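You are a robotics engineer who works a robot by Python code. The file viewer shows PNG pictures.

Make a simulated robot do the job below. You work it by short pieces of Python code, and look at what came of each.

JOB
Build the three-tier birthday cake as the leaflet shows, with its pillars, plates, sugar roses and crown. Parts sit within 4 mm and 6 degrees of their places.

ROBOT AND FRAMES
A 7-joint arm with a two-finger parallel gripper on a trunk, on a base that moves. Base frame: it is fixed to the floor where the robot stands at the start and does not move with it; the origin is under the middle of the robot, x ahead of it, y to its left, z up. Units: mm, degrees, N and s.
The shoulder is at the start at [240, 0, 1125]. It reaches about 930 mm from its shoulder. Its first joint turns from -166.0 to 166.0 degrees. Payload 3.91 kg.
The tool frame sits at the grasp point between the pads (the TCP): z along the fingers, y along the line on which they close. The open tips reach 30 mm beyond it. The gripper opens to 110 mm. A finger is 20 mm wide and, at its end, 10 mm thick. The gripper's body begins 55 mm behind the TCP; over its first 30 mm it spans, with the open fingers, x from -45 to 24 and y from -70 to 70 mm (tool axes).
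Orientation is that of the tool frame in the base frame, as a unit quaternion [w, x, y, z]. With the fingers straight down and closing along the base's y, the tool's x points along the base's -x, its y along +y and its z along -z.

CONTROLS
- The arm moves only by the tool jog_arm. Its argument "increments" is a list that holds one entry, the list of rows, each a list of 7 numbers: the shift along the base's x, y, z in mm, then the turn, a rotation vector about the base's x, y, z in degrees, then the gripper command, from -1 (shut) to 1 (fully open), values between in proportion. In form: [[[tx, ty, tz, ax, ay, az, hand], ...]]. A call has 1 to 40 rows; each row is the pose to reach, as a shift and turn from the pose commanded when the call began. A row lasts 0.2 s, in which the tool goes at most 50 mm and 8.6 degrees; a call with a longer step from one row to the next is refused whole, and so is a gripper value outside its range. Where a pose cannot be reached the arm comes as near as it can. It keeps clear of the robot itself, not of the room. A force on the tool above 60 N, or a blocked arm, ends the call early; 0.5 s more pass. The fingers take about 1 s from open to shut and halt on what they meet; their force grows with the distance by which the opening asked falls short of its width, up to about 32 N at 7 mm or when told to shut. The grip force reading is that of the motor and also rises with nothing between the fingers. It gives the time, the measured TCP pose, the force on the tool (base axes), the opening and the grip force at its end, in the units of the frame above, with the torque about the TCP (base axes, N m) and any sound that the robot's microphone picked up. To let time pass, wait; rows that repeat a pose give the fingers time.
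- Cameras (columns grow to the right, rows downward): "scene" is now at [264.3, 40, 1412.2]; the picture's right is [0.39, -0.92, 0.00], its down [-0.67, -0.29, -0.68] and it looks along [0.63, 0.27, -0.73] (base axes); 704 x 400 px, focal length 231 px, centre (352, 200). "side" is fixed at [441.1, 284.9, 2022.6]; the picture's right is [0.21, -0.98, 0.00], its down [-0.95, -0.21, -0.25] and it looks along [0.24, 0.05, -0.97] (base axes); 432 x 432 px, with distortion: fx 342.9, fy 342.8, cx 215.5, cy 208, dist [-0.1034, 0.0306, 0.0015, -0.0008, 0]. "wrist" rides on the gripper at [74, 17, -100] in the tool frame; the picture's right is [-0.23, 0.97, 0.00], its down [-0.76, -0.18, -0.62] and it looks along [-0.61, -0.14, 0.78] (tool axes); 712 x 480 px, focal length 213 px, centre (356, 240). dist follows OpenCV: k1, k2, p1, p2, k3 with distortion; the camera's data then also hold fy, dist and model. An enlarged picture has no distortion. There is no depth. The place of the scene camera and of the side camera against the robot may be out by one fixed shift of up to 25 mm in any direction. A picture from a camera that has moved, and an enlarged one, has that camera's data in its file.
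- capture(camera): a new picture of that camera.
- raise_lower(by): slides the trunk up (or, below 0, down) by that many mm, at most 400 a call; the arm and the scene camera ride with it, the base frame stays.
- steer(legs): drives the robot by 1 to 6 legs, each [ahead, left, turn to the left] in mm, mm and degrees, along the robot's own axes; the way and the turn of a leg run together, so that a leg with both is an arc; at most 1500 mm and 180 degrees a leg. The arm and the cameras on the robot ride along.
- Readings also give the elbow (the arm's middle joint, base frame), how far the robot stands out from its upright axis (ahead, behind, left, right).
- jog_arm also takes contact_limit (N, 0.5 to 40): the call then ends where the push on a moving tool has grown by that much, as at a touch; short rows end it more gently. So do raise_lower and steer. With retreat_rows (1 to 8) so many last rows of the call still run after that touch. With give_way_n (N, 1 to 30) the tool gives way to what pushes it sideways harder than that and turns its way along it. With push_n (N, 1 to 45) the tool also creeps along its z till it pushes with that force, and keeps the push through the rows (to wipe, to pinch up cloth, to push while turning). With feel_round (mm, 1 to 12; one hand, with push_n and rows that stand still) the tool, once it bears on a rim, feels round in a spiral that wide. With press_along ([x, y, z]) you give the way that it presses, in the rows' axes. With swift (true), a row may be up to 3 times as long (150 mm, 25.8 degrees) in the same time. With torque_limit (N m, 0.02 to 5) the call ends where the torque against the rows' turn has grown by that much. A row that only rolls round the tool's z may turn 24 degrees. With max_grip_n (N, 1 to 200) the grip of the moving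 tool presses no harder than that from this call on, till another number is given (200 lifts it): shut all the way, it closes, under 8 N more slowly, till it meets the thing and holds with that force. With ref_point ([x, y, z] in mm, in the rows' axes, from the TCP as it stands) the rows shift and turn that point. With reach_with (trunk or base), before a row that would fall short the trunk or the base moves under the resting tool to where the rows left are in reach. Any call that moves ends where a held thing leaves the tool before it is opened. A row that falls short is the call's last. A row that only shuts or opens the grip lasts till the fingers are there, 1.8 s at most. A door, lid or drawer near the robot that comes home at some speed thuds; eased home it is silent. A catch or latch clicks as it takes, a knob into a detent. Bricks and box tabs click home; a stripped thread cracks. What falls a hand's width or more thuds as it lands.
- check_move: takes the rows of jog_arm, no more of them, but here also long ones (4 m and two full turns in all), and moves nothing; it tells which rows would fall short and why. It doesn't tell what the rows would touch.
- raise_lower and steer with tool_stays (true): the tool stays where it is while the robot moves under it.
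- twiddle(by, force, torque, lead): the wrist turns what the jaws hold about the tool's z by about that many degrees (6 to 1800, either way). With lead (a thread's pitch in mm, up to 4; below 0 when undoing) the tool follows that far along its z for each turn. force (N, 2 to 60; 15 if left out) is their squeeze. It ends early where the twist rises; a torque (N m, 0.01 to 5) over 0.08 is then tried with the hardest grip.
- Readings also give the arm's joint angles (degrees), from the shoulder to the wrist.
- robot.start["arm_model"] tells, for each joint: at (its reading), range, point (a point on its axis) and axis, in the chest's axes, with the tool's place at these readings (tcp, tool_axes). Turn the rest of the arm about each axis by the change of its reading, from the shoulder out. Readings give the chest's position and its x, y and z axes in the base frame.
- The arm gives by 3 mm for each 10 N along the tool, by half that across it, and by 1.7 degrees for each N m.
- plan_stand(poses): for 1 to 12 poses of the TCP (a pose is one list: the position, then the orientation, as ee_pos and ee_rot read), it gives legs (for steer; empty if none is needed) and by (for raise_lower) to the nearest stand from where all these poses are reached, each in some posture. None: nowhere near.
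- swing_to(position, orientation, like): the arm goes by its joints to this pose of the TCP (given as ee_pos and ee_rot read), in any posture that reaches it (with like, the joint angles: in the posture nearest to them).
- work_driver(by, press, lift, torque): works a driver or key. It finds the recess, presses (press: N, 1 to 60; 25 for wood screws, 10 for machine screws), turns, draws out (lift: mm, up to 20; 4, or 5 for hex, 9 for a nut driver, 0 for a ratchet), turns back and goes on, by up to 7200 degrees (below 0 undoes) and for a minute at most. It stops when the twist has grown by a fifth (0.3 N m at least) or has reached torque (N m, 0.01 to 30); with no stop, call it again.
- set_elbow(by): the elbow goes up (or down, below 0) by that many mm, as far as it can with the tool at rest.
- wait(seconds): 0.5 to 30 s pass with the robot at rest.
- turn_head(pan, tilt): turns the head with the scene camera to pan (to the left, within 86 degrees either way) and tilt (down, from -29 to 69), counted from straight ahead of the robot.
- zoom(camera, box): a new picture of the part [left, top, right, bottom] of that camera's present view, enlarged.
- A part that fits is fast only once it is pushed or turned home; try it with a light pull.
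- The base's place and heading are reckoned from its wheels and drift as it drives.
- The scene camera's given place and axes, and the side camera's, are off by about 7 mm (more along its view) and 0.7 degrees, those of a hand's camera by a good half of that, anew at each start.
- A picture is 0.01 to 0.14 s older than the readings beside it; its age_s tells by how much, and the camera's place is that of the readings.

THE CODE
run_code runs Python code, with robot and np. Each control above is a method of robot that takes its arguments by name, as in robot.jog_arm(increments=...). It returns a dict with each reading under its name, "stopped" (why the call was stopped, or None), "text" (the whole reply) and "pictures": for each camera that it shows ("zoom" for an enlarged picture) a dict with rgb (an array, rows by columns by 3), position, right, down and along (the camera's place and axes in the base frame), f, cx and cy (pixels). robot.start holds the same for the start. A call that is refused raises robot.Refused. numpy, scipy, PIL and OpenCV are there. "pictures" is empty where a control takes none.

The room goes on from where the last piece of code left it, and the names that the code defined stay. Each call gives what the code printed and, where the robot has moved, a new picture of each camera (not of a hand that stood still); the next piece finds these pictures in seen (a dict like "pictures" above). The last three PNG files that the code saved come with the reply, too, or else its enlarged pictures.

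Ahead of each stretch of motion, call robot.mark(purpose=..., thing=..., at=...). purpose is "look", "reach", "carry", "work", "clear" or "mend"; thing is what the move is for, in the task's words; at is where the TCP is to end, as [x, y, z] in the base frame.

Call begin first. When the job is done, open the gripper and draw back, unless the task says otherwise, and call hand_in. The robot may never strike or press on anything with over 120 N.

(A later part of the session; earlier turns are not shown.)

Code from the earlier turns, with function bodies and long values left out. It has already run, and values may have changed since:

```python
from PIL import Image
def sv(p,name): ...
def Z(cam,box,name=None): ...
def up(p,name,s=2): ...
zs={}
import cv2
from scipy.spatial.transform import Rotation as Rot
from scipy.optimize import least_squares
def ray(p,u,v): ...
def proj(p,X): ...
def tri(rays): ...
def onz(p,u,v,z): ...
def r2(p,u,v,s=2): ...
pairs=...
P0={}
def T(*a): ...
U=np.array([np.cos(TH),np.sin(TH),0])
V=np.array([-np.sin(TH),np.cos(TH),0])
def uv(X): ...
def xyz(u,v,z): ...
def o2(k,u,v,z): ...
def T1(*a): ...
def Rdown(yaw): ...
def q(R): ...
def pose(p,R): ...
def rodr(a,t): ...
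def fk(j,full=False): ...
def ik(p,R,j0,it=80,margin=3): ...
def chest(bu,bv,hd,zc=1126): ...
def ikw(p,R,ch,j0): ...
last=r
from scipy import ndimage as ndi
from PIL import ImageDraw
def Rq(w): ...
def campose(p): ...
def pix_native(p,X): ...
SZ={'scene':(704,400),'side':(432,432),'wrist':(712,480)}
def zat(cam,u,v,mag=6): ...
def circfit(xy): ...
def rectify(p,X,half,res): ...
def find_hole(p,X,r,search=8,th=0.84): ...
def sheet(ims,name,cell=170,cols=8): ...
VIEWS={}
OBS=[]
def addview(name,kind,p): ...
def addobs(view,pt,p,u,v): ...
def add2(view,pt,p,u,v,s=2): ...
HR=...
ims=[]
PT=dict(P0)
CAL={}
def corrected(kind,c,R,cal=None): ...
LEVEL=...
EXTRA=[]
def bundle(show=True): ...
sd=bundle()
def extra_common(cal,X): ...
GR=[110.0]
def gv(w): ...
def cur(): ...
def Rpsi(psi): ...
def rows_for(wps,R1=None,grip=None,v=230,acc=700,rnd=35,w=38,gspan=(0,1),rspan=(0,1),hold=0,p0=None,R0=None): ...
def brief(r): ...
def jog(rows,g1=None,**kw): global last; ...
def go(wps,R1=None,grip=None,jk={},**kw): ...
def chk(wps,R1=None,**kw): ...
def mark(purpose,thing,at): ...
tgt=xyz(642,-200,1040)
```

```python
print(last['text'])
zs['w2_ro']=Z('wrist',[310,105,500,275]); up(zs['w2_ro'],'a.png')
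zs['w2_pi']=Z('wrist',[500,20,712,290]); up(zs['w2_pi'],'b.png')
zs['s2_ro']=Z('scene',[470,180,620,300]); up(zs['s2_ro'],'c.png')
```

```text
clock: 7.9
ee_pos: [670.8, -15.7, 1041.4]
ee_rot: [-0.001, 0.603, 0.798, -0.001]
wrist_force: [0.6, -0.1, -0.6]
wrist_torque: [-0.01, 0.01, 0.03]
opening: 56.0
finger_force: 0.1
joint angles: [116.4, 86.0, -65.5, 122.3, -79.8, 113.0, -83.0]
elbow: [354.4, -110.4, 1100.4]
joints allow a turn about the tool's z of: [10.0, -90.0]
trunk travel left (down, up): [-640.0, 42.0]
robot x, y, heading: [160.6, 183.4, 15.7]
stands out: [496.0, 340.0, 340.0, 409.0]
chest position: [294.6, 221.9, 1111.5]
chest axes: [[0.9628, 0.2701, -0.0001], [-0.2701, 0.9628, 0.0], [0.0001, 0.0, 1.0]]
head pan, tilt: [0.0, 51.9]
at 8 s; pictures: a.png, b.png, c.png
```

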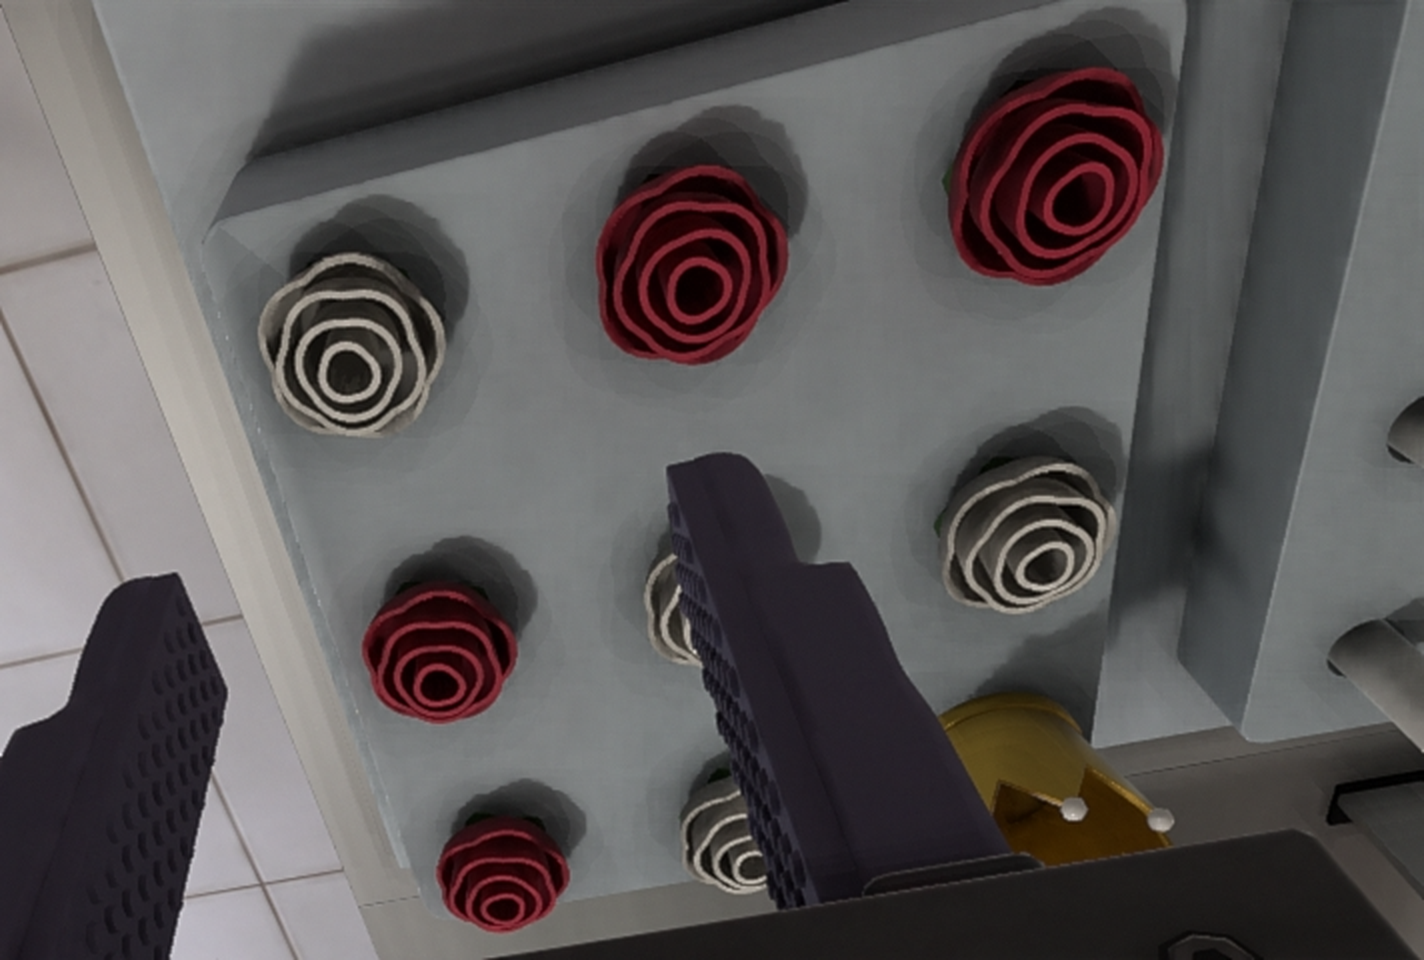

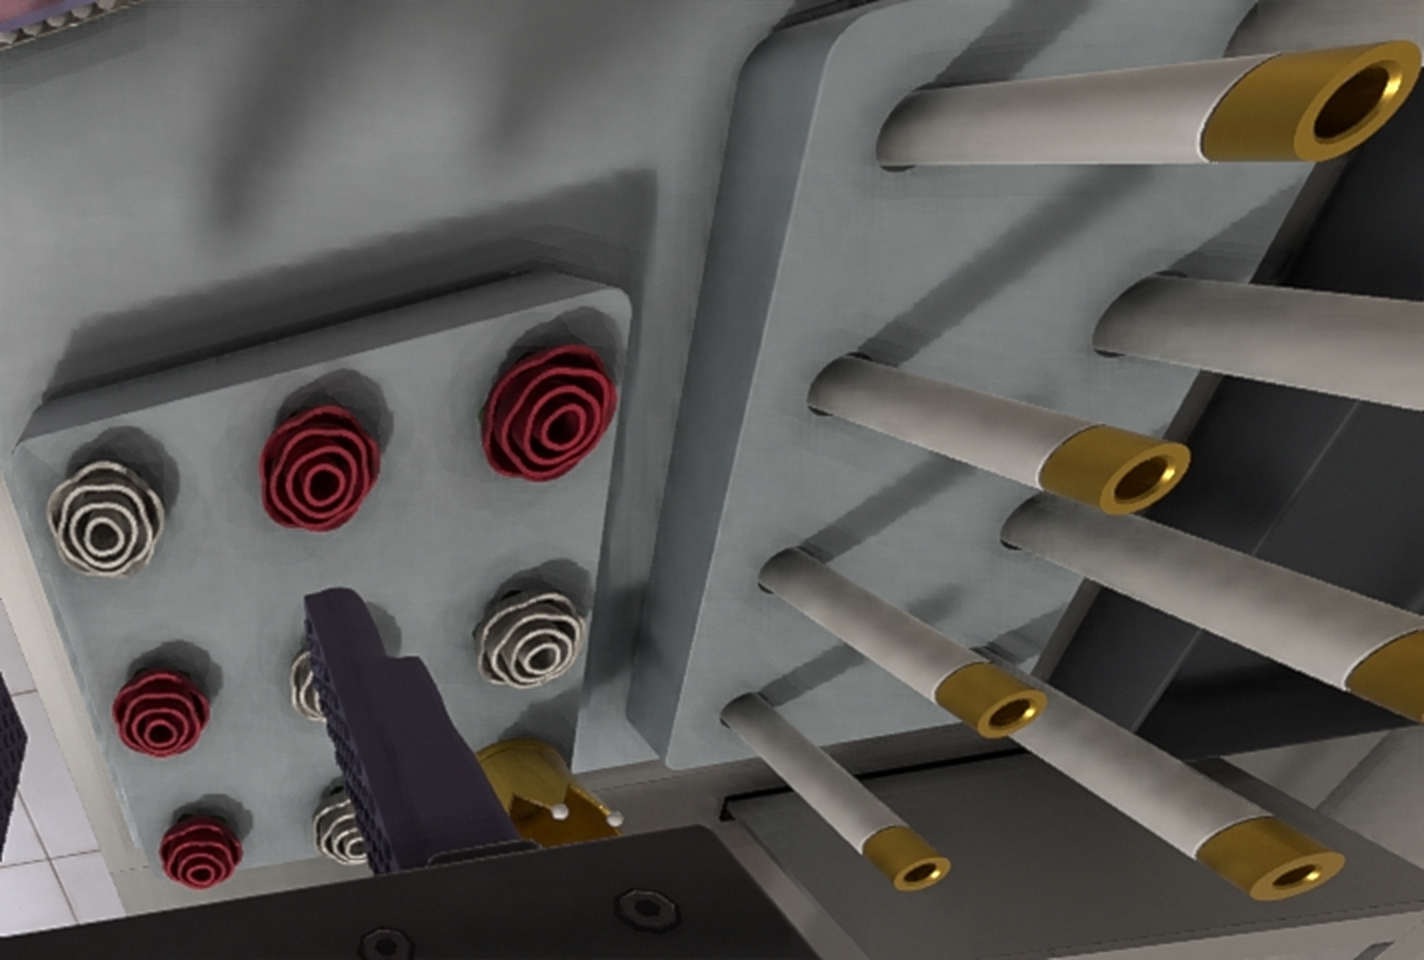

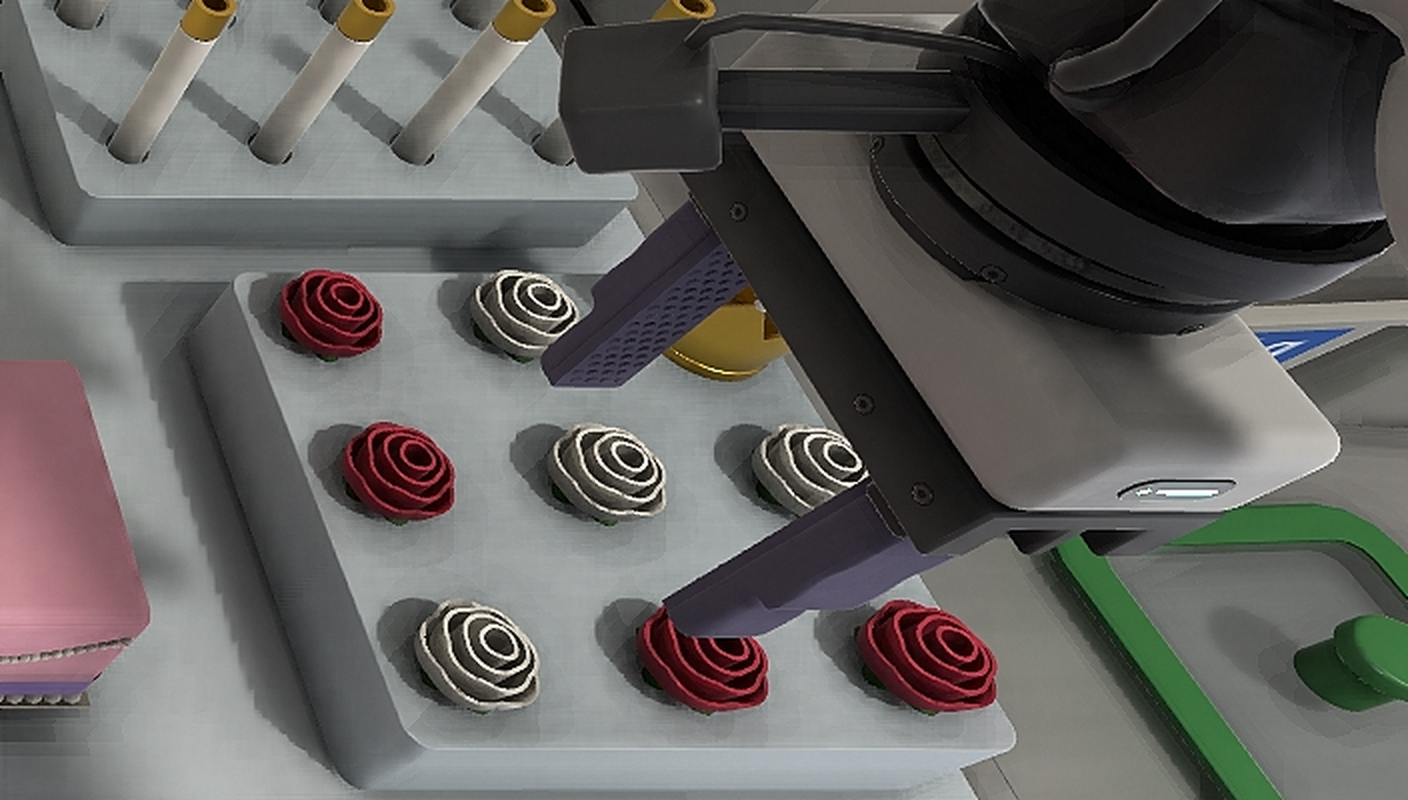

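```python
addview('W2','W',zs['w2_ro']); addview('S2','S1',zs['s2_ro'])
for k,a in dict(r31=(348.5,373),r21=(698.5,288),r11=(1080,197),r12=(1042,565),r32=(438.5,685.5),r33=(502.5,908),r23=(750,867)).items(): add2('W2',k,zs['w2_ro'],*a)
for k,a in dict(S1=(1354,100),S2=(1143.5,478),S3=(1012.5,713),S4=(921.5,873),L4=(1297,874.5)).items(): add2('W2',k,zs['w2_pi'],*a)
for k,a in dict(r11=(347,294),r12=(543,294),r21=(417,457),r22=(628.5,457),r23=(841,457),r31=(494,642),r33=(953.5,642.5)).items(): add2('S2',k,zs['s2_ro'],*a)
ims=[]
def obs_holes(cam,vw,keys,search=6,zs_=None,th=0.84):
    p0=robot.capture(camera=cam)['pictures'][cam]
    kind={'scene':SK,'wrist':'W','side':'D0'}[cam]
    if vw not in VIEWS: addview(vw,kind,p0)
    out={}
    for k in keys:
        pc=cor(p0,kind); u,v=pix_native(pc,PT[k]); W,H=SZ[cam]
        if not(5<u<W-5 and 5<v<H-5) or (PT[k]-pc['position'])@pc['along']<20: continue
        dist=(PT[k]-pc['position'])@pc['along']; need=(HR[k]+search+3)*2.6*p0['f']/dist*np.linalg.norm(PT[k]-pc['position'])/dist
        p=zat(cam,u,v,min(6,H/need)); pc=cor(p,kind)
        Xh,rad,sd,im=find_hole(pc,PT[k],HR[k],search=search,th=th); ims.append((vw+k,im))
        if Xh is None or sd>0.2 or abs(rad-HR[k])>0.6: continue
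        addobs(vw,k,p,*proj(pc,Xh)); out[k]=(uv(Xh)-uv(PT[k]))[:2].round(2).tolist()
    print(vw,out)
def cor(p,kind):
    c,R=corrected(kind,*campose(p)); d=dict(p); d.update(position=c,right=R[:,0],down=R[:,1],along=R[:,2]); return d
SK='S1'
for k in HR: HR[k]={'B_p':9.8,'M_p':7.8,'T_h':3.9}.get(k[:3],2.85)
obs_holes('scene','S2',list(HR))
# finger tip corners
p_t,R_t=cur(); TIP={}
for nm,loc,w,s in [('fa',(10,-28,30),(177,574),(664,602)),('fb',(10,28,30),(668,466),(552,384))]:
    add2('W2',nm,zs['w2_ro'],*w); add2('S2',nm,zs['s2_ro'],*s); TIP[nm]=p_t+R_t.apply(loc)
def extra_tip(cal,X): return np.concatenate([(X[k]-TIP[k])/1.0 for k in TIP if k in X])
EXTRA[:]=[extra_common,extra_tip]
sd=bundle()
for k in sd: print(k,uv(PT[k]),sd[k])
for k in TIP: print(R_t.inv().apply(PT[k]-p_t))
```

```text
S2 {'B_rFL': [-0.51, -0.54], 'B_rFR': [-0.68, -0.3], 'B_rNL': [-0.01, -0.05], 'B_rNR': [-0.19, -0.08], 'B_pFL': [-0.42, -0.38], 'B_pFR': [-0.52, -0.3], 'B_pNL': [-0.15, -0.14], 'B_pNR': [-0.08, -0.05], 'M_rFL': [-0.25, 0.03], 'M_rFR': [-0.28, 0.2], 'M_rNL': [-0.1, 0.06], 'M_rNR': [-0.1, 0.19], 'M_pFL': [-0.21, 0.08], 'M_pFR': [-0.21, 0.14], 'M_pNL': [-0.12, 0.09], 'M_pNR': [-0.17, 0.1], 'T_h': [-0.34, 0.05]}
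D0 [-4.25 -3.63  5.18 -9.49  4.77  5.42] sd [2.58 2.32 2.9  2.15 2.03 3.91]
S0 [-9.    1.8   7.65  0.4   4.41 -1.39] sd [1.33 1.79 1.54 1.33 2.91 3.02]
S1 [-6.59  0.01  8.67 -3.11  2.06 -2.69] sd [1.19 1.3  1.37 1.41 2.65 3.23]
W [-0.28 -0.4  -4.58 -2.73  0.51  7.24] sd [0.52 0.82 0.92 1.39 2.67 3.2 ]
W0 [ 0.89  3.39 -0.15 -0.19  0.42 -2.88] sd [1.39 1.44 0.44 0.49 0.5  1.  ]
rms 0.3758502279421817 worst [('W0', 'r11', np.float64(2.1)), ('S1', 'SP_NL', np.float64(1.1)), ('S0', 'SP_FL', np.float64(1.0)), ('S0', 'r11', np.float64(1.0)), ('S0', 'r21', np.float64(1.0))]
view shifts {'W1': [-0.0, 0.0, -0.1, -0.4, 0.3, 0.3], 'W2': [-0.0, -0.0, 0.1, -0.2, 0.2, 0.2]}
B_rFL [888.99 603.02 957.23] [2.92 2.14 1.34]
B_rFR [887.59 401.76 957.18] [2.17 1.62 1.32]
B_rNL [688.05 604.68 957.29] [2.75 2.08 1.34]
B_rNR [686.76 403.27 957.24] [1.96 1.49 1.32]
B_pFL [847.92 562.46 957.24] [2.72 1.99 1.34]
B_pFR [847.19 442.93 957.2 ] [2.27 1.66 1.33]
B_pNL [728.57 563.45 957.27] [2.61 1.94 1.33]
B_pNR [727.72 443.72 957.27] [2.15 1.59 1.33]
M_rFL [739.59 225.59 957.06] [1.34 0.96 1.18]
M_rFR [738.68  96.08 957.06] [0.9  0.66 1.17]
M_rNL [610.22 226.49 957.07] [1.26 1.02 1.18]
M_rNR [609.37  96.85 957.06] [0.81 0.71 1.17]
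M_pFL [708.51 194.9  957.06] [1.2  0.87 1.17]
M_pFR [708.03 127.14 957.07] [0.96 0.71 1.17]
M_pNL [640.84 195.34 957.07] [1.15 0.9  1.18]
M_pNR [640.45 127.58 957.05] [0.91 0.73 1.17]
T_h [673.44 -43.17 951.33] [0.47 0.41 1.14]
board_NL [645.36 647.82 870.02] [2.9  2.32 1.74]
board_NR [643.97 359.47 870.83] [1.79 1.41 1.6 ]
board_FR [929.6  357.45 872.45] [2.09 1.62 1.53]
tray_FL [957.63 273.67 866.85] [1.85 1.51 1.46]
tray_NL [592.48 275.86 866.27] [1.45 1.2  1.53]
BP_FL [947.46  96.95 882.45] [1.28 1.22 1.28]
BP_FR [947.57 -76.18 882.33] [1.04 1.2  1.27]
SP_FR [917.66 134.36 882.04] [1.33 1.17 1.33]
SP_FL [905.56 242.71 881.96] [1.63 1.29 1.33]
L1 [ 916.31 -158.76 1007.42] [0.94 1.14 1.13]
L2 [ 915.89 -216.21 1007.38] [1.04 1.21 1.13]
L3 [ 915.76 -274.22 1007.35] [1.18 1.31 1.13]
L4 [ 915.08 -331.97 1007.37] [1.33 1.41 1.13]
S1 [ 841.62 -158.44  989.41] [0.75 0.87 1.1 ]
S2 [ 841.16 -215.94  989.44] [0.86 0.96 1.1 ]
S3 [ 840.86 -273.53  989.42] [1.02 1.07 1.1 ]
S4 [ 840.55 -331.27  989.41] [1.2 1.2 1.1]
r11 [ 750.98 -197.68  934.85] [0.69 0.67 1.09]
r12 [ 750.58 -267.49  934.74] [0.9  0.83 1.09]
r21 [ 689.41 -197.69  934.74] [0.64 0.57 1.09]
r22 [ 688.87 -267.27  934.82] [0.88 0.75 1.08]
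r23 [ 688.54 -337.25  934.87] [1.13 0.92 1.08]
r31 [ 627.85 -197.44  934.72] [0.65 0.56 1.08]
r32 [ 627.48 -267.43  934.79] [0.88 0.72 1.08]
r33 [ 627.14 -336.8   934.84] [1.14 0.9  1.08]
BP_NR [776.1  -76.04 882.38] [0.6  0.61 1.26]
SP_NR [809.8  121.88 881.82] [1.07 0.85 1.33]
SP_NL [797.97 230.35 882.06] [1.42 1.04 1.34]
BP_NL [776.1   96.49 882.29] [0.93 0.73 1.28]
fa [ 611.3  -190.77 1010.76] [0.65 0.61 0.89]
fb [ 673.58 -190.21 1011.67] [0.75 0.65 0.86]
[  9.13 -29.12  30.73]
[ 9.86 33.15 29.64]
at 8 s; pictures: 102_zoom.png, 103_zoom.png, 104_zoom.png
```

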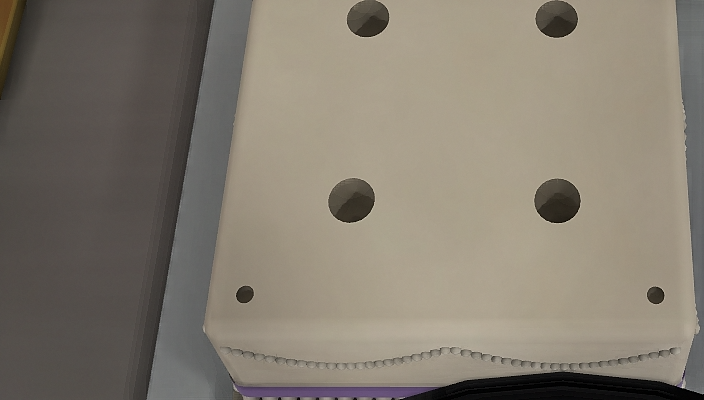

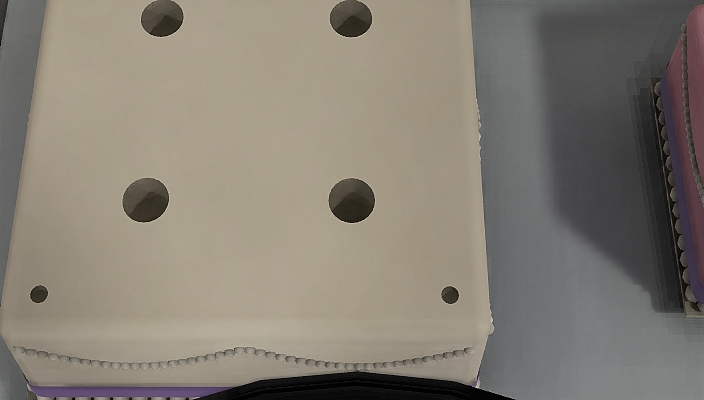

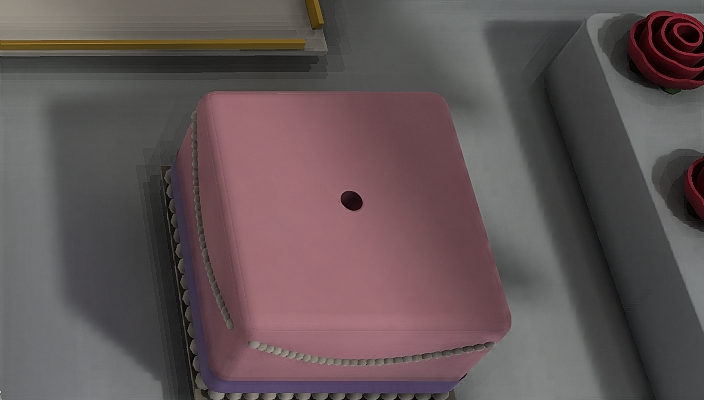

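```python
zs['w2_f1']=zat('wrist',296,235,6); zs['w2_f2']=zat('wrist',420,215,6)
a=np.concatenate([zs['w2_f1']['rgb'],zs['w2_f2']['rgb']],1); a=(255*(a/255.)**0.6).astype(np.uint8); Image.fromarray(a).save('a.png')
sc=[(212,317),(267,310),(420,287),(493,276)]; tiles=[]
for i,s in enumerate(sc):
    zs['w2_s%d'%i]=zat('wrist',*s,6); tiles.append(cv2.resize(zs['w2_s%d'%i]['rgb'][180:300,296:416],None,fx=3,fy=3,interpolation=cv2.INTER_CUBIC))
a=np.concatenate(tiles,1); Image.fromarray((255*(a/255.)**0.5).astype(np.uint8)).save('b.png')
zs['s2_f']=zat('scene',538,250,6); a=zs['s2_f']['rgb']; Image.fromarray((255*(a/255.)**0.6).astype(np.uint8)).resize((1408,800),Image.LANCZOS).save('c.png')
```

```text
at 8 s; pictures: a.png, b.png, c.png
```

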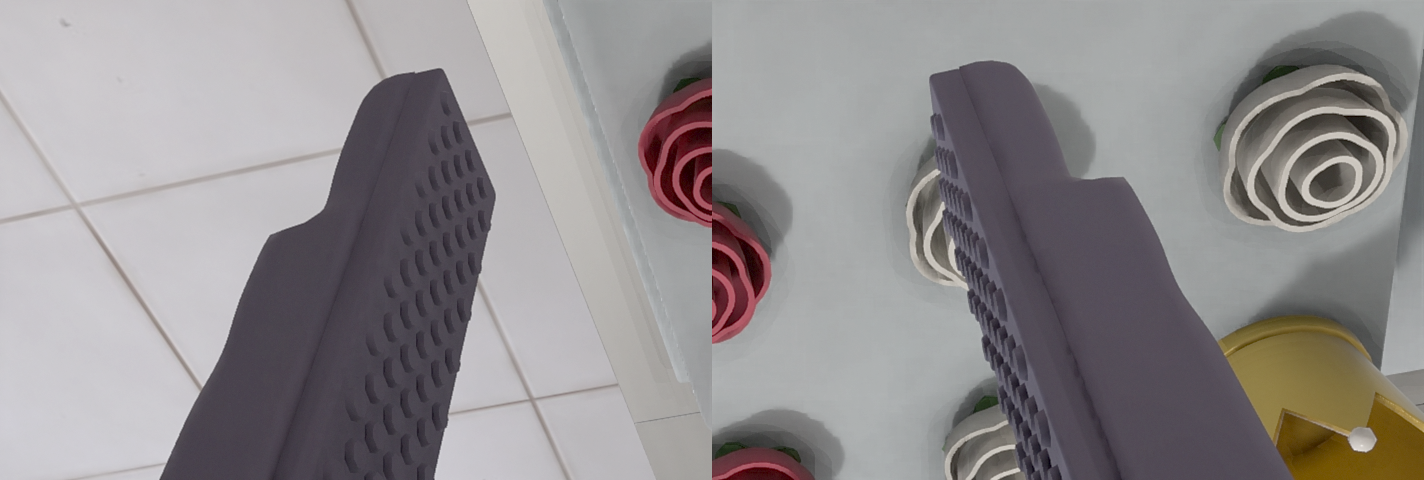

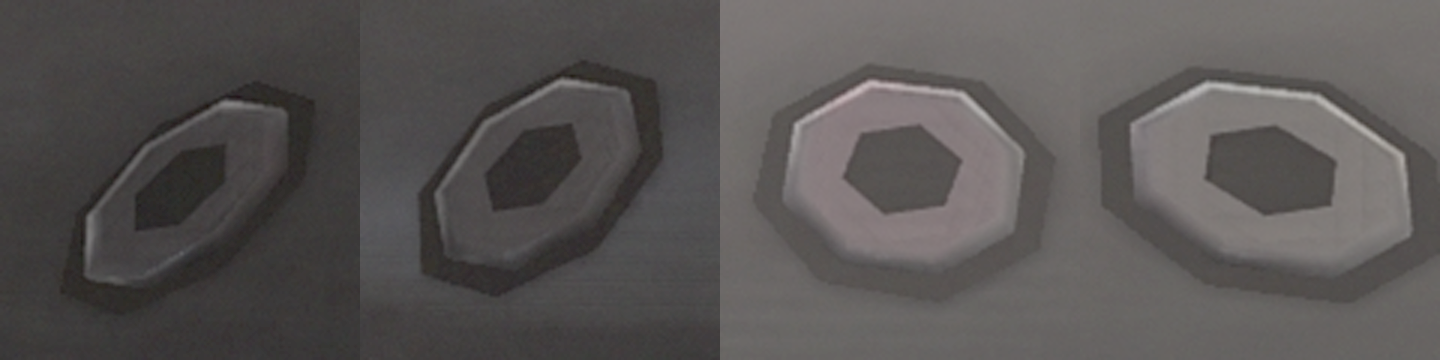

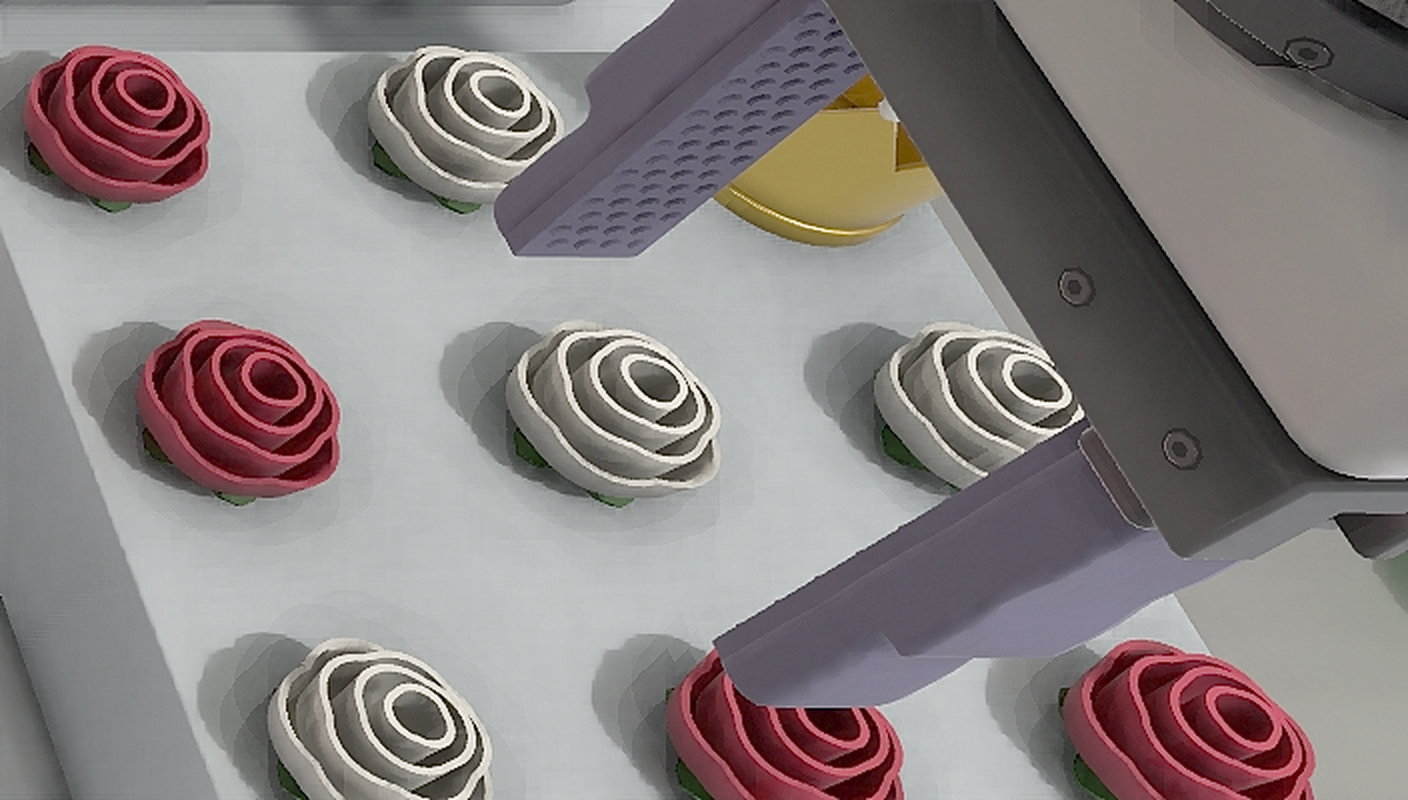

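```python
p_t,R_t=cur(); Rt=R_t.as_matrix()
def toolray(p,u,v):
    pc=cor(p,'W'); o,d=ray(pc,u,v); return Rt.T@(o-p_t),Rt.T@d
prs={'tip':((zs['w2_f1'],442.5,68.5),(zs['w2_f2'],218.5,76.5)),'padb':((zs['w2_f1'],414.5,72.5),(zs['w2_f2'],247.5,67.5)),'step':((zs['w2_f1'],271.5,235.5),(zs['w2_f2'],413.5,178.5)),
'so':((zs['w2_s0'],296+180/3,180+187/3),(zs['w2_s3'],296+191/3,180+170/3)),'si':((zs['w2_s1'],296+173/3,180+168/3),(zs['w2_s2'],296+182/3,180+169/3))}
for k,(a,b) in prs.items():
    o,d1=toolray(*a); o,d2=toolray(*b)
    a1,a2=d1[1]/np.hypot(d1[0],d1[2]),d2[1]/np.hypot(d2[0],d2[2])
    print(k,o,'ang',np.degrees(np.arctan2(d1[0],d1[2])),np.degrees(np.arctan2(d2[0],d2[2])),'a',a1,a2,'rho for symmetric',-2*o[1]/(a1+a2))
def both(w,s):
    X,e=tri([ray(cor(w[0],'W'),*w[1:]),ray(cor(zs['s2_f'],'S1'),(s[0]+.5)/2,(s[1]+.5)/2)]); print(Rt.T@(X-p_t),np.round(e,2))
both(prs['tip'][0],(713,640)); both(prs['tip'][1],(517,255)); both(prs['so'][0],(1182,449)); both(prs['si'][0],(1076,288))
X,e=tri([ray(cor(zs['w2_s3'],'W'),*prs['so'][1][1:]),ray(cor(zs['s2_ro'],'S1'),738.5/2,211.5/2)]); print(Rt.T@(X-p_t),e)
for s in [(517,255),(637,256)]:
    print(Rt.T@(onz(cor(zs['s2_f'],'S1'),(s[0]+.5)/2,(s[1]+.5)/2,p_t[2]-30)-p_t))
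```

```text
tip [  76.52   20.15 -103.05] ang -26.584153024394094 -26.682699406909357 a -0.32700782151606783 0.08656981503002857 rho for symmetric 167.6341411291473
padb [  76.52   20.15 -103.05] ang -26.489557001772397 -26.57490159988139 a -0.3502932079630883 0.10856581438813416 rho for symmetric 166.73997148607688
step [  76.52   20.15 -103.05] ang -32.467564692704684 -32.63642850213509 a -0.5029756783214296 0.21390860519339253 rho for symmetric 139.43344800892933
so [  76.52   20.15 -103.05] ang -52.62948744663673 -52.808349455179446 a -0.9479316740272653 0.40891066423017736 rho for symmetric 74.77559868633767
si [  76.52   20.15 -103.05] ang -52.691175113778044 -52.76737529656931 a -0.6408086757259376 0.10357129062001473 rho for symmetric 75.02385319693416
[  9.44 -28.84  30.76] [0.12 0.12]
[ 9.6  33.03 30.03] [0.03 0.03]
[ 23.32 -42.98 -62.88] [0.36 0.36]
[ 23.38 -22.49 -62.9 ] [0.27 0.27]
[-34.67  71.8  -13.53] [np.float64(7.438955754069833), np.float64(7.438955754070174)]
[ 9.67 32.95 29.91]
[-9.17 32.75 29.9 ]
at 8 s; pictures: none, as the robot has not moved
```

```python
OBS[:]=[o for o in OBS if o[1] not in('fa','fb') and not(o[0]=='W0' and o[1]=='r11')]
addobs('W2','fa',*prs['tip'][0]); addobs('W2','fb',*prs['tip'][1]); add2('S2','fa',zs['s2_f'],713,640); add2('S2','fb',zs['s2_f'],517,255)
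P2,R2=cur(); R2m=R2.as_matrix()
def extra_tip(cal,X):
    a=R2m.T@(X['fa']-P2); b=R2m.T@(X['fb']-P2)
    return np.r_[(a[1]+b[1])/2/0.15,((a[0]+b[0])/2-9.4)/0.3,((a[2]+b[2])/2-30)/0.5]
EXTRA[:]=[extra_common,extra_tip]
import inspect
def bundle(show=True):
    cnt={}
    for o in OBS: cnt.setdefault(o[1],set()).add(o[0])
    pts=[k for k in cnt if len(cnt[k])>=2]; obs=[o for o in OBS if o[1] in pts]
    for k in pts:
        if k not in PT:
            rs=[]
            for o in obs:
                if o[1]==k:
                    c,R=corrected(*VIEWS[o[0]]); d=R@[o[2],o[3],1]; rs.append((c,d/np.linalg.norm(d)))
            PT[k]=tri(rs)[0]
    vs=sorted({o[0] for o in obs}); kinds=sorted({VIEWS[v][0] for v in vs}); wv=[v for v in vs if VIEWS[v][0]=='W' or VIEWS[v][0]==SK]
    x0=np.concatenate([CAL.get(k,np.zeros(6)) for k in kinds]+[VS.get(v,np.zeros(6)) for v in wv]+[PT[k] for k in pts])
    nk,nw=len(kinds),len(wv); ip=np.array([pts.index(o[1]) for o in obs]); iv=np.array([vs.index(o[0]) for o in obs]); xy=np.array([o[2:4] for o in obs])
    W=[None]; gi=[[pts.index(k) for k in g if k in pts] for g in LEVEL]
    def f(x,raw=False):
        cal=dict(CAL); cal.update({k:x[6*i:6*i+6] for i,k in enumerate(kinds)}); w=x[6*nk:6*(nk+nw)].reshape(-1,6); X=x[6*(nk+nw):].reshape(-1,3)
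        C=[];Rs=[]
        for v in vs:
            c,R=corrected(*VIEWS[v],cal=cal)
            if v in wv: d=w[wv.index(v)]; c=c+d[:3]; R=R@Rot.from_rotvec(d[3:]/1000).as_matrix()
            C.append(c);Rs.append(R)
        C=np.array(C);Rs=np.array(Rs); Y=np.einsum('nji,nj->ni',Rs[iv],X[ip]-C[iv])
        if W[0] is None: W[0]=Y[:,2:]*(Y[:,2:]/np.linalg.norm(Y,axis=1)[:,None])
        e=(Y[:,:2]/Y[:,2:]-xy)*W[0]
        if raw: return e
        e=e/0.25; e=e/(1+(e/2.5)**2)**0.25
        out=[e.ravel(),(w/[.3,.3,.3,1,1,1]).ravel()]
        for k in kinds: out.append(cal[k]/{'W':[3,3,3,6,6,6],'W0':[5,5,.5,.5,.5,6]}.get(k,[20,20,20,12,12,12]))
        for g in gi:
            if len(g)>1: z=X[g,2]; out.append((z-z.mean())/0.2)
        for fn in EXTRA: out.append(fn(cal,{**PT,**dict(zip(pts,X))}))
        return np.concatenate(out)
    s=least_squares(f,x0,method='lm')
    for i,k in enumerate(kinds): CAL[k]=s.x[6*i:6*i+6]
    for i,v in enumerate(wv): VS[v]=s.x[6*(nk+i):6*(nk+i)+6]
    for k,X in zip(pts,s.x[6*(nk+nw):].reshape(-1,3)): PT[k]=X
    e=np.linalg.norm(f(s.x,True),axis=1); sd=np.sqrt(np.diag(np.linalg.inv(s.jac.T@s.jac)))
    if show:
        for i,k in enumerate(kinds): print(k,CAL[k],'sd',sd[6*i:6*i+6])
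        print('rms',round(np.sqrt((e**2).mean()),2),'worst',[(obs[i][0],obs[i][1],float(round(e[i],1))) for i in np.argsort(-e)[:5]])
        print('view shifts',{v:np.round(VS[v],1).tolist() for v in wv})
    return dict(zip(pts,sd[6*(nk+nw):].reshape(-1,3)))
VS={}
import time; t=time.time(); sd=bundle(); print(time.time()-t)
for k in ['r31','r22','r23','r12','B_rFL','B_rNR','L1','L4','tray_NL','BP_NR']: print(k,uv(PT[k]),sd[k])
def TT(*a):
    X,e=tri([r2(cor(zs[k],kind),u,v) for k,kind,u,v in a]); print(uv(X),np.round(e,1)); return X
print('block corner FL'); TT(('w2_ro','W',1180,5),('s2_ro','S1',237,277)); TT(('w2_pi','W',624,297),('s2_ro','S1',237,277))
print('block NL'); TT(('w2_ro','W',208,232),('s2_ro','S1',415,743))
print('leaf'); TT(('w2_ro','W',936,526),('s2_f','S1',374,165))
# outer ring of r31 on planes
pc=cor(zs['w2_ro'],'W')
for z in [915,920,925]:
    xy=np.array([uv(onz(pc,(a+.5)/2,(b+.5)/2,z))[:2] for a,b in [(350,253),(400,275),(443,330),(432,385),(385,435),(318,435),(275,395),(260,330),(295,275)]]); print(z,circfit(xy))
sheet(ims[:1],'a.png',cell=40)
```

```text
D0 [-4.54 -2.18  8.35 -9.29  6.28 12.93] sd [2.22 2.02 2.56 1.87 1.74 2.78]
S0 [-11.58   4.21   8.76   0.49   9.48   4.25] sd [1.15 1.43 1.24 1.15 2.22 2.13]
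S1 [-7.19  1.95  9.7  -2.68  6.64  3.36] sd [1.09 1.15 1.15 1.47 2.15 2.37]
W [-1.26  0.16 -4.89 -2.07 -4.45 13.31] sd [0.39 0.58 0.75 1.23 2.05 2.28]
W0 [-2.27  4.27 -0.11 -0.22  0.27 -2.85] sd [1.   1.24 0.42 0.48 0.44 0.99]
rms 0.35 worst [('S1', 'SP_NL', 1.2), ('S0', 'SP_FL', 1.1), ('S0', 'r11', 1.1), ('S0', 'r21', 1.0), ('W0', 'BP_FL', 1.0)]
view shifts {'S1': [-0.0, 0.1, 0.1, -0.1, 0.1, 0.1], 'S2': [0.0, -0.1, -0.0, 0.1, -0.1, -0.1], 'W1': [-0.3, 0.1, 0.1, -0.2, 0.8, 0.6], 'W2': [-0.1, -0.3, -0.0, -0.5, -0.0, 0.3]}
1.3966045379638672
r31 [ 625.94 -197.61  934.31] [0.33 0.42 0.84]
r22 [ 686.69 -268.21  934.36] [0.5  0.53 0.85]
r23 [ 685.79 -338.33  934.45] [0.65 0.67 0.85]
r12 [ 748.57 -268.87  934.28] [0.57 0.56 0.85]
B_rFL [894.2  603.49 956.91] [2.31 2.06 1.1 ]
B_rNR [689.71 404.54 956.91] [1.63 1.44 1.08]
L1 [ 915.65 -161.12 1007.27] [0.83 0.76 0.88]
L4 [ 913.04 -334.81 1007.21] [0.99 0.97 0.87]
tray_NL [594.16 277.46 865.59] [1.28 1.15 1.25]
BP_NR [775.64 -76.99 881.8 ] [0.56 0.47 1.02]
block corner FL
[ 776.21 -180.9   905.85] [0. 0.]
[ 772.5  -177.3   911.47] [0.1 0.1]
block NL
[ 604.   -174.61  910.16] [0.7 0.7]
leaf
[ 733.41 -250.08  928.32] [8.1 8.1]
915 (array([ 624.52, -200.6 ]), np.float64(17.728288940625184), np.float64(0.4628510663424288))
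920 (array([ 625.29, -198.93]), np.float64(17.342930115250088), np.float64(0.45279009859537256))
925 (array([ 626.07, -197.26]), np.float64(16.957571289897242), np.float64(0.4427291308483424))
at 8 s; pictures: a.png
```

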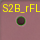

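```python
def ok(rows):
    t=robot.check_move(increments=[rows])['text']
    good='fall short' not in t
    if not good: print('CHECK:',t)
    return good
def go(wps,R1=None,grip=None,jk={},force=False,**kw):
    rows,g1=rows_for(wps,R1,grip,**kw)
    if not ok(rows) and not force: raise RuntimeError('check failed')
    return jog(rows,**jk)
def grip(w,n=1,**kw): return jog([[0,0,0,0,0,0,gv(w)]]*n,**kw)
RD=Rpsi(-90)
g=PT['r31'].copy(); g[2]=942
mark('reach','white sugar rose',g)
go([g+[0,0,45],g],RD,v=150)
grip(0,max_grip_n=12)
zs['w3']=Z('wrist',[260,120,460,300]); up(zs['w3'],'a.png')
```

```text
CHECK: would fall short: row 2, 3, 4, 5 (row 2: the arm would meet the robot's body; short by 14.0 mm and 0.0 degrees; another posture of the arm reaches the last pose; with reach_with the robot looks for a place from which the rows are in reach)
Traceback (most recent call last):
  File "code23", line 15, in <module>
    go([g+[0,0,45],g],RD,v=150)
    ~~^^^^^^^^^^^^^^^^^^^^^^^^^
  File "code23", line 9, in go
    if not ok(rows) and not force: raise RuntimeError('check failed')
                                   ^^^^^^^^^^^^^^^^^^^^^^^^^^^^^^^^^^
RuntimeError: check failed
at 8 s; pictures: scene, wrist, side
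```

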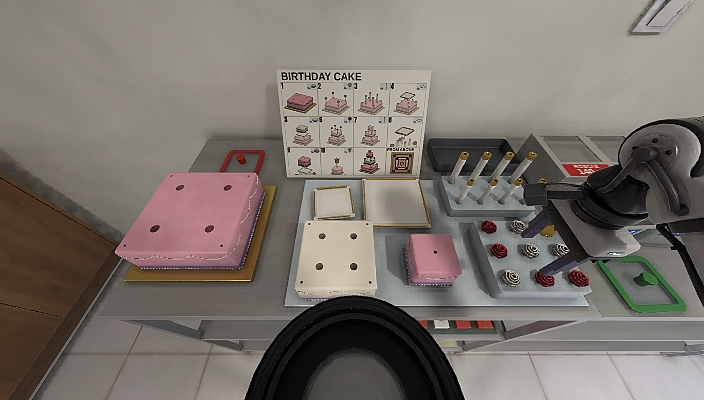

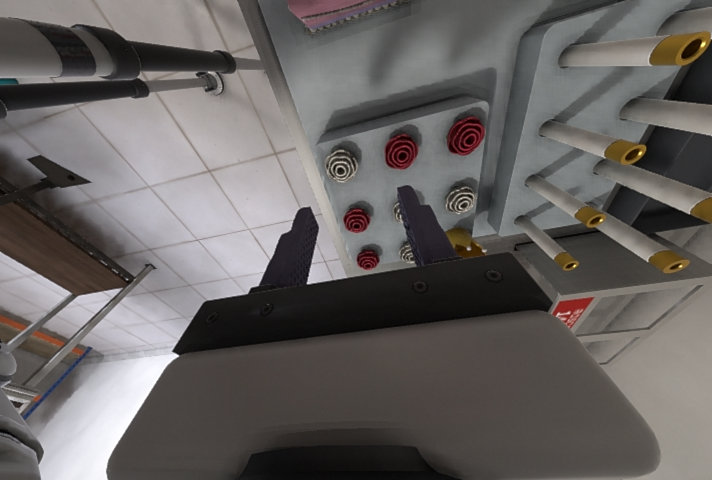

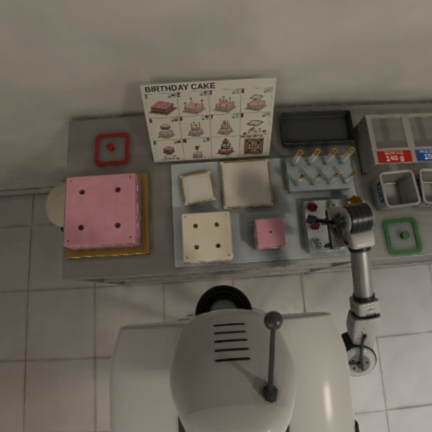

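```python
mark('reach','white sugar rose',g)
last=robot.set_elbow(by=170); brief(last); print(uv(last['elbow']),last['chest position'])
rows,_=rows_for([g+[0,0,45],g],RD,v=150); print(robot.check_move(increments=[rows])['text'])
if ok(rows):
    jog(rows); print(uv(g),uv(last['elbow']))
    zs['w3']=Z('wrist',[260,120,460,300]); up(zs['w3'],'a.png')
```

```text
t 8.4 uvz [ 640.36 -200.06 1041.4 ] F [-0.2, 0.1, 0.5] T [0.02, 0.03, 0.0] open 56.0 0.1 j [116.4, 86.0, -65.5, 122.3, -79.8, 113.0, -83.0] STOP: None
    ['out of reach, approached as far as the arm can: row 1']
[ 311.26 -203.89 1101.4 ] [294.6, 221.9, 1111.5]
would fall short: row 2, 3, 4, 5 (row 2: the arm would meet the robot's body; short by 14.0 mm and 0.0 degrees; another posture of the arm reaches the last pose; with reach_with the robot looks for a place from which the rows are in reach)
CHECK: would fall short: row 2, 3, 4, 5 (row 2: the arm would meet the robot's body; short by 14.0 mm and 0.0 degrees; another posture of the arm reaches the last pose; with reach_with the robot looks for a place from which the rows are in reach)
at 8 s; pictures: scene, wrist, side
```

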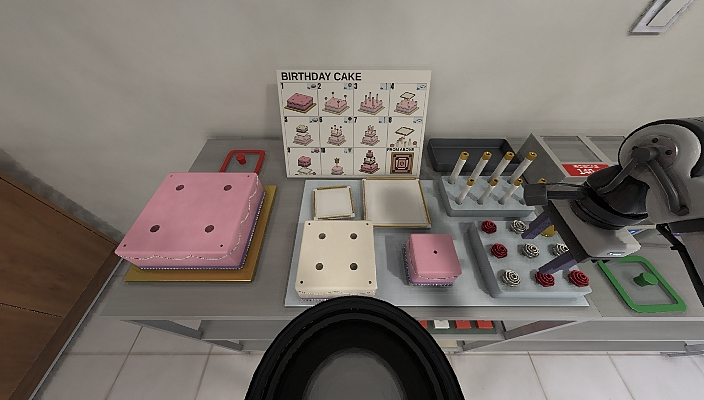

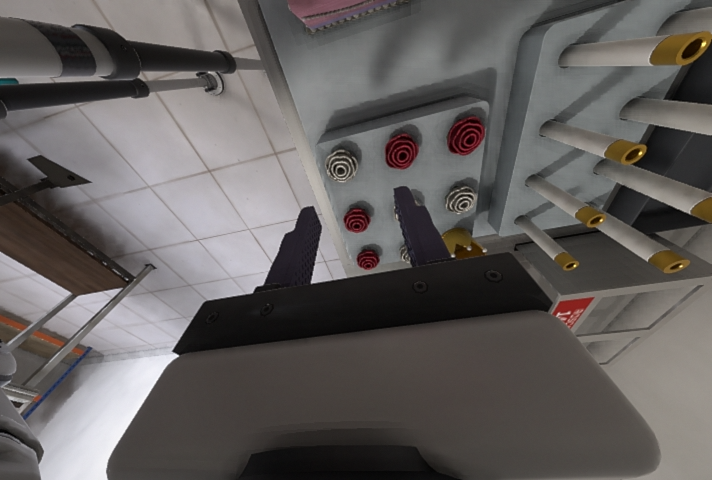

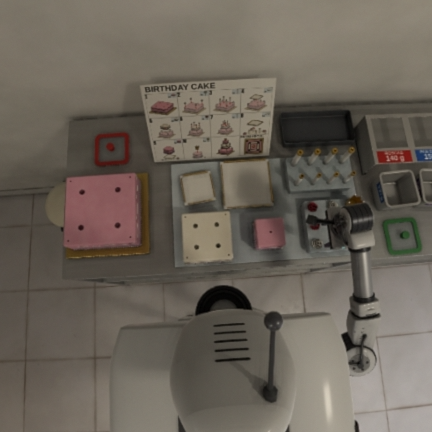

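```python
# same pose, fingers now at rest: compare with the earlier picture
pz=Z('wrist',[310,105,500,275]); a=cv2.cvtColor(pz['rgb'],cv2.COLOR_RGB2GRAY).astype(np.float32); b=cv2.cvtColor(zs['w2_ro']['rgb'],cv2.COLOR_RGB2GRAY).astype(np.float32)
print(cv2.phaseCorrelate(b[20:220,100:600],a[20:220,100:600]), pz['position'],zs['w2_ro']['position'])
mark('reach','white sugar rose',g)
last=robot.steer(legs=[[0,62.8,-15]],tool_stays=True); brief(last); print(uv(last['elbow']),last['chest position'],last['robot x, y, heading'])
r=robot.turn_head(pan=15,tilt=52); last=r; brief(r)
zs['w3_ro']=Z('wrist',[310,105,500,275]); up(zs['w3_ro'],'a.png')
```

```text
((0.339526777071228, -0.11138081788986653), 1.0109555196380615) [ 669.9   60.2 1141.1] [ 670.    60.3 1141.1]
t 11.2 uvz [ 640.31 -201.71 1040.6 ] F [0.6, 0.1, -0.2] T [0.01, -0.02, 0.0] open 56.0 0.0 j [102.4, 88.3, -66.9, 122.4, -78.8, 110.6, -83.5] STOP: None
[ 305.15 -203.08 1113.7 ] [291.0, 246.5, 1111.4] [153.8, 245.6, 0.5]
t 12.4 uvz [ 640.24 -201.58 1040.6 ] F [-0.2, 0.3, -0.4] T [-0.02, 0.0, 0.02] open 56.0 0.1 j [102.5, 88.3, -66.9, 122.4, -78.8, 110.6, -83.5] STOP: None
at 12 s; pictures: scene, wrist, side, a.png
```

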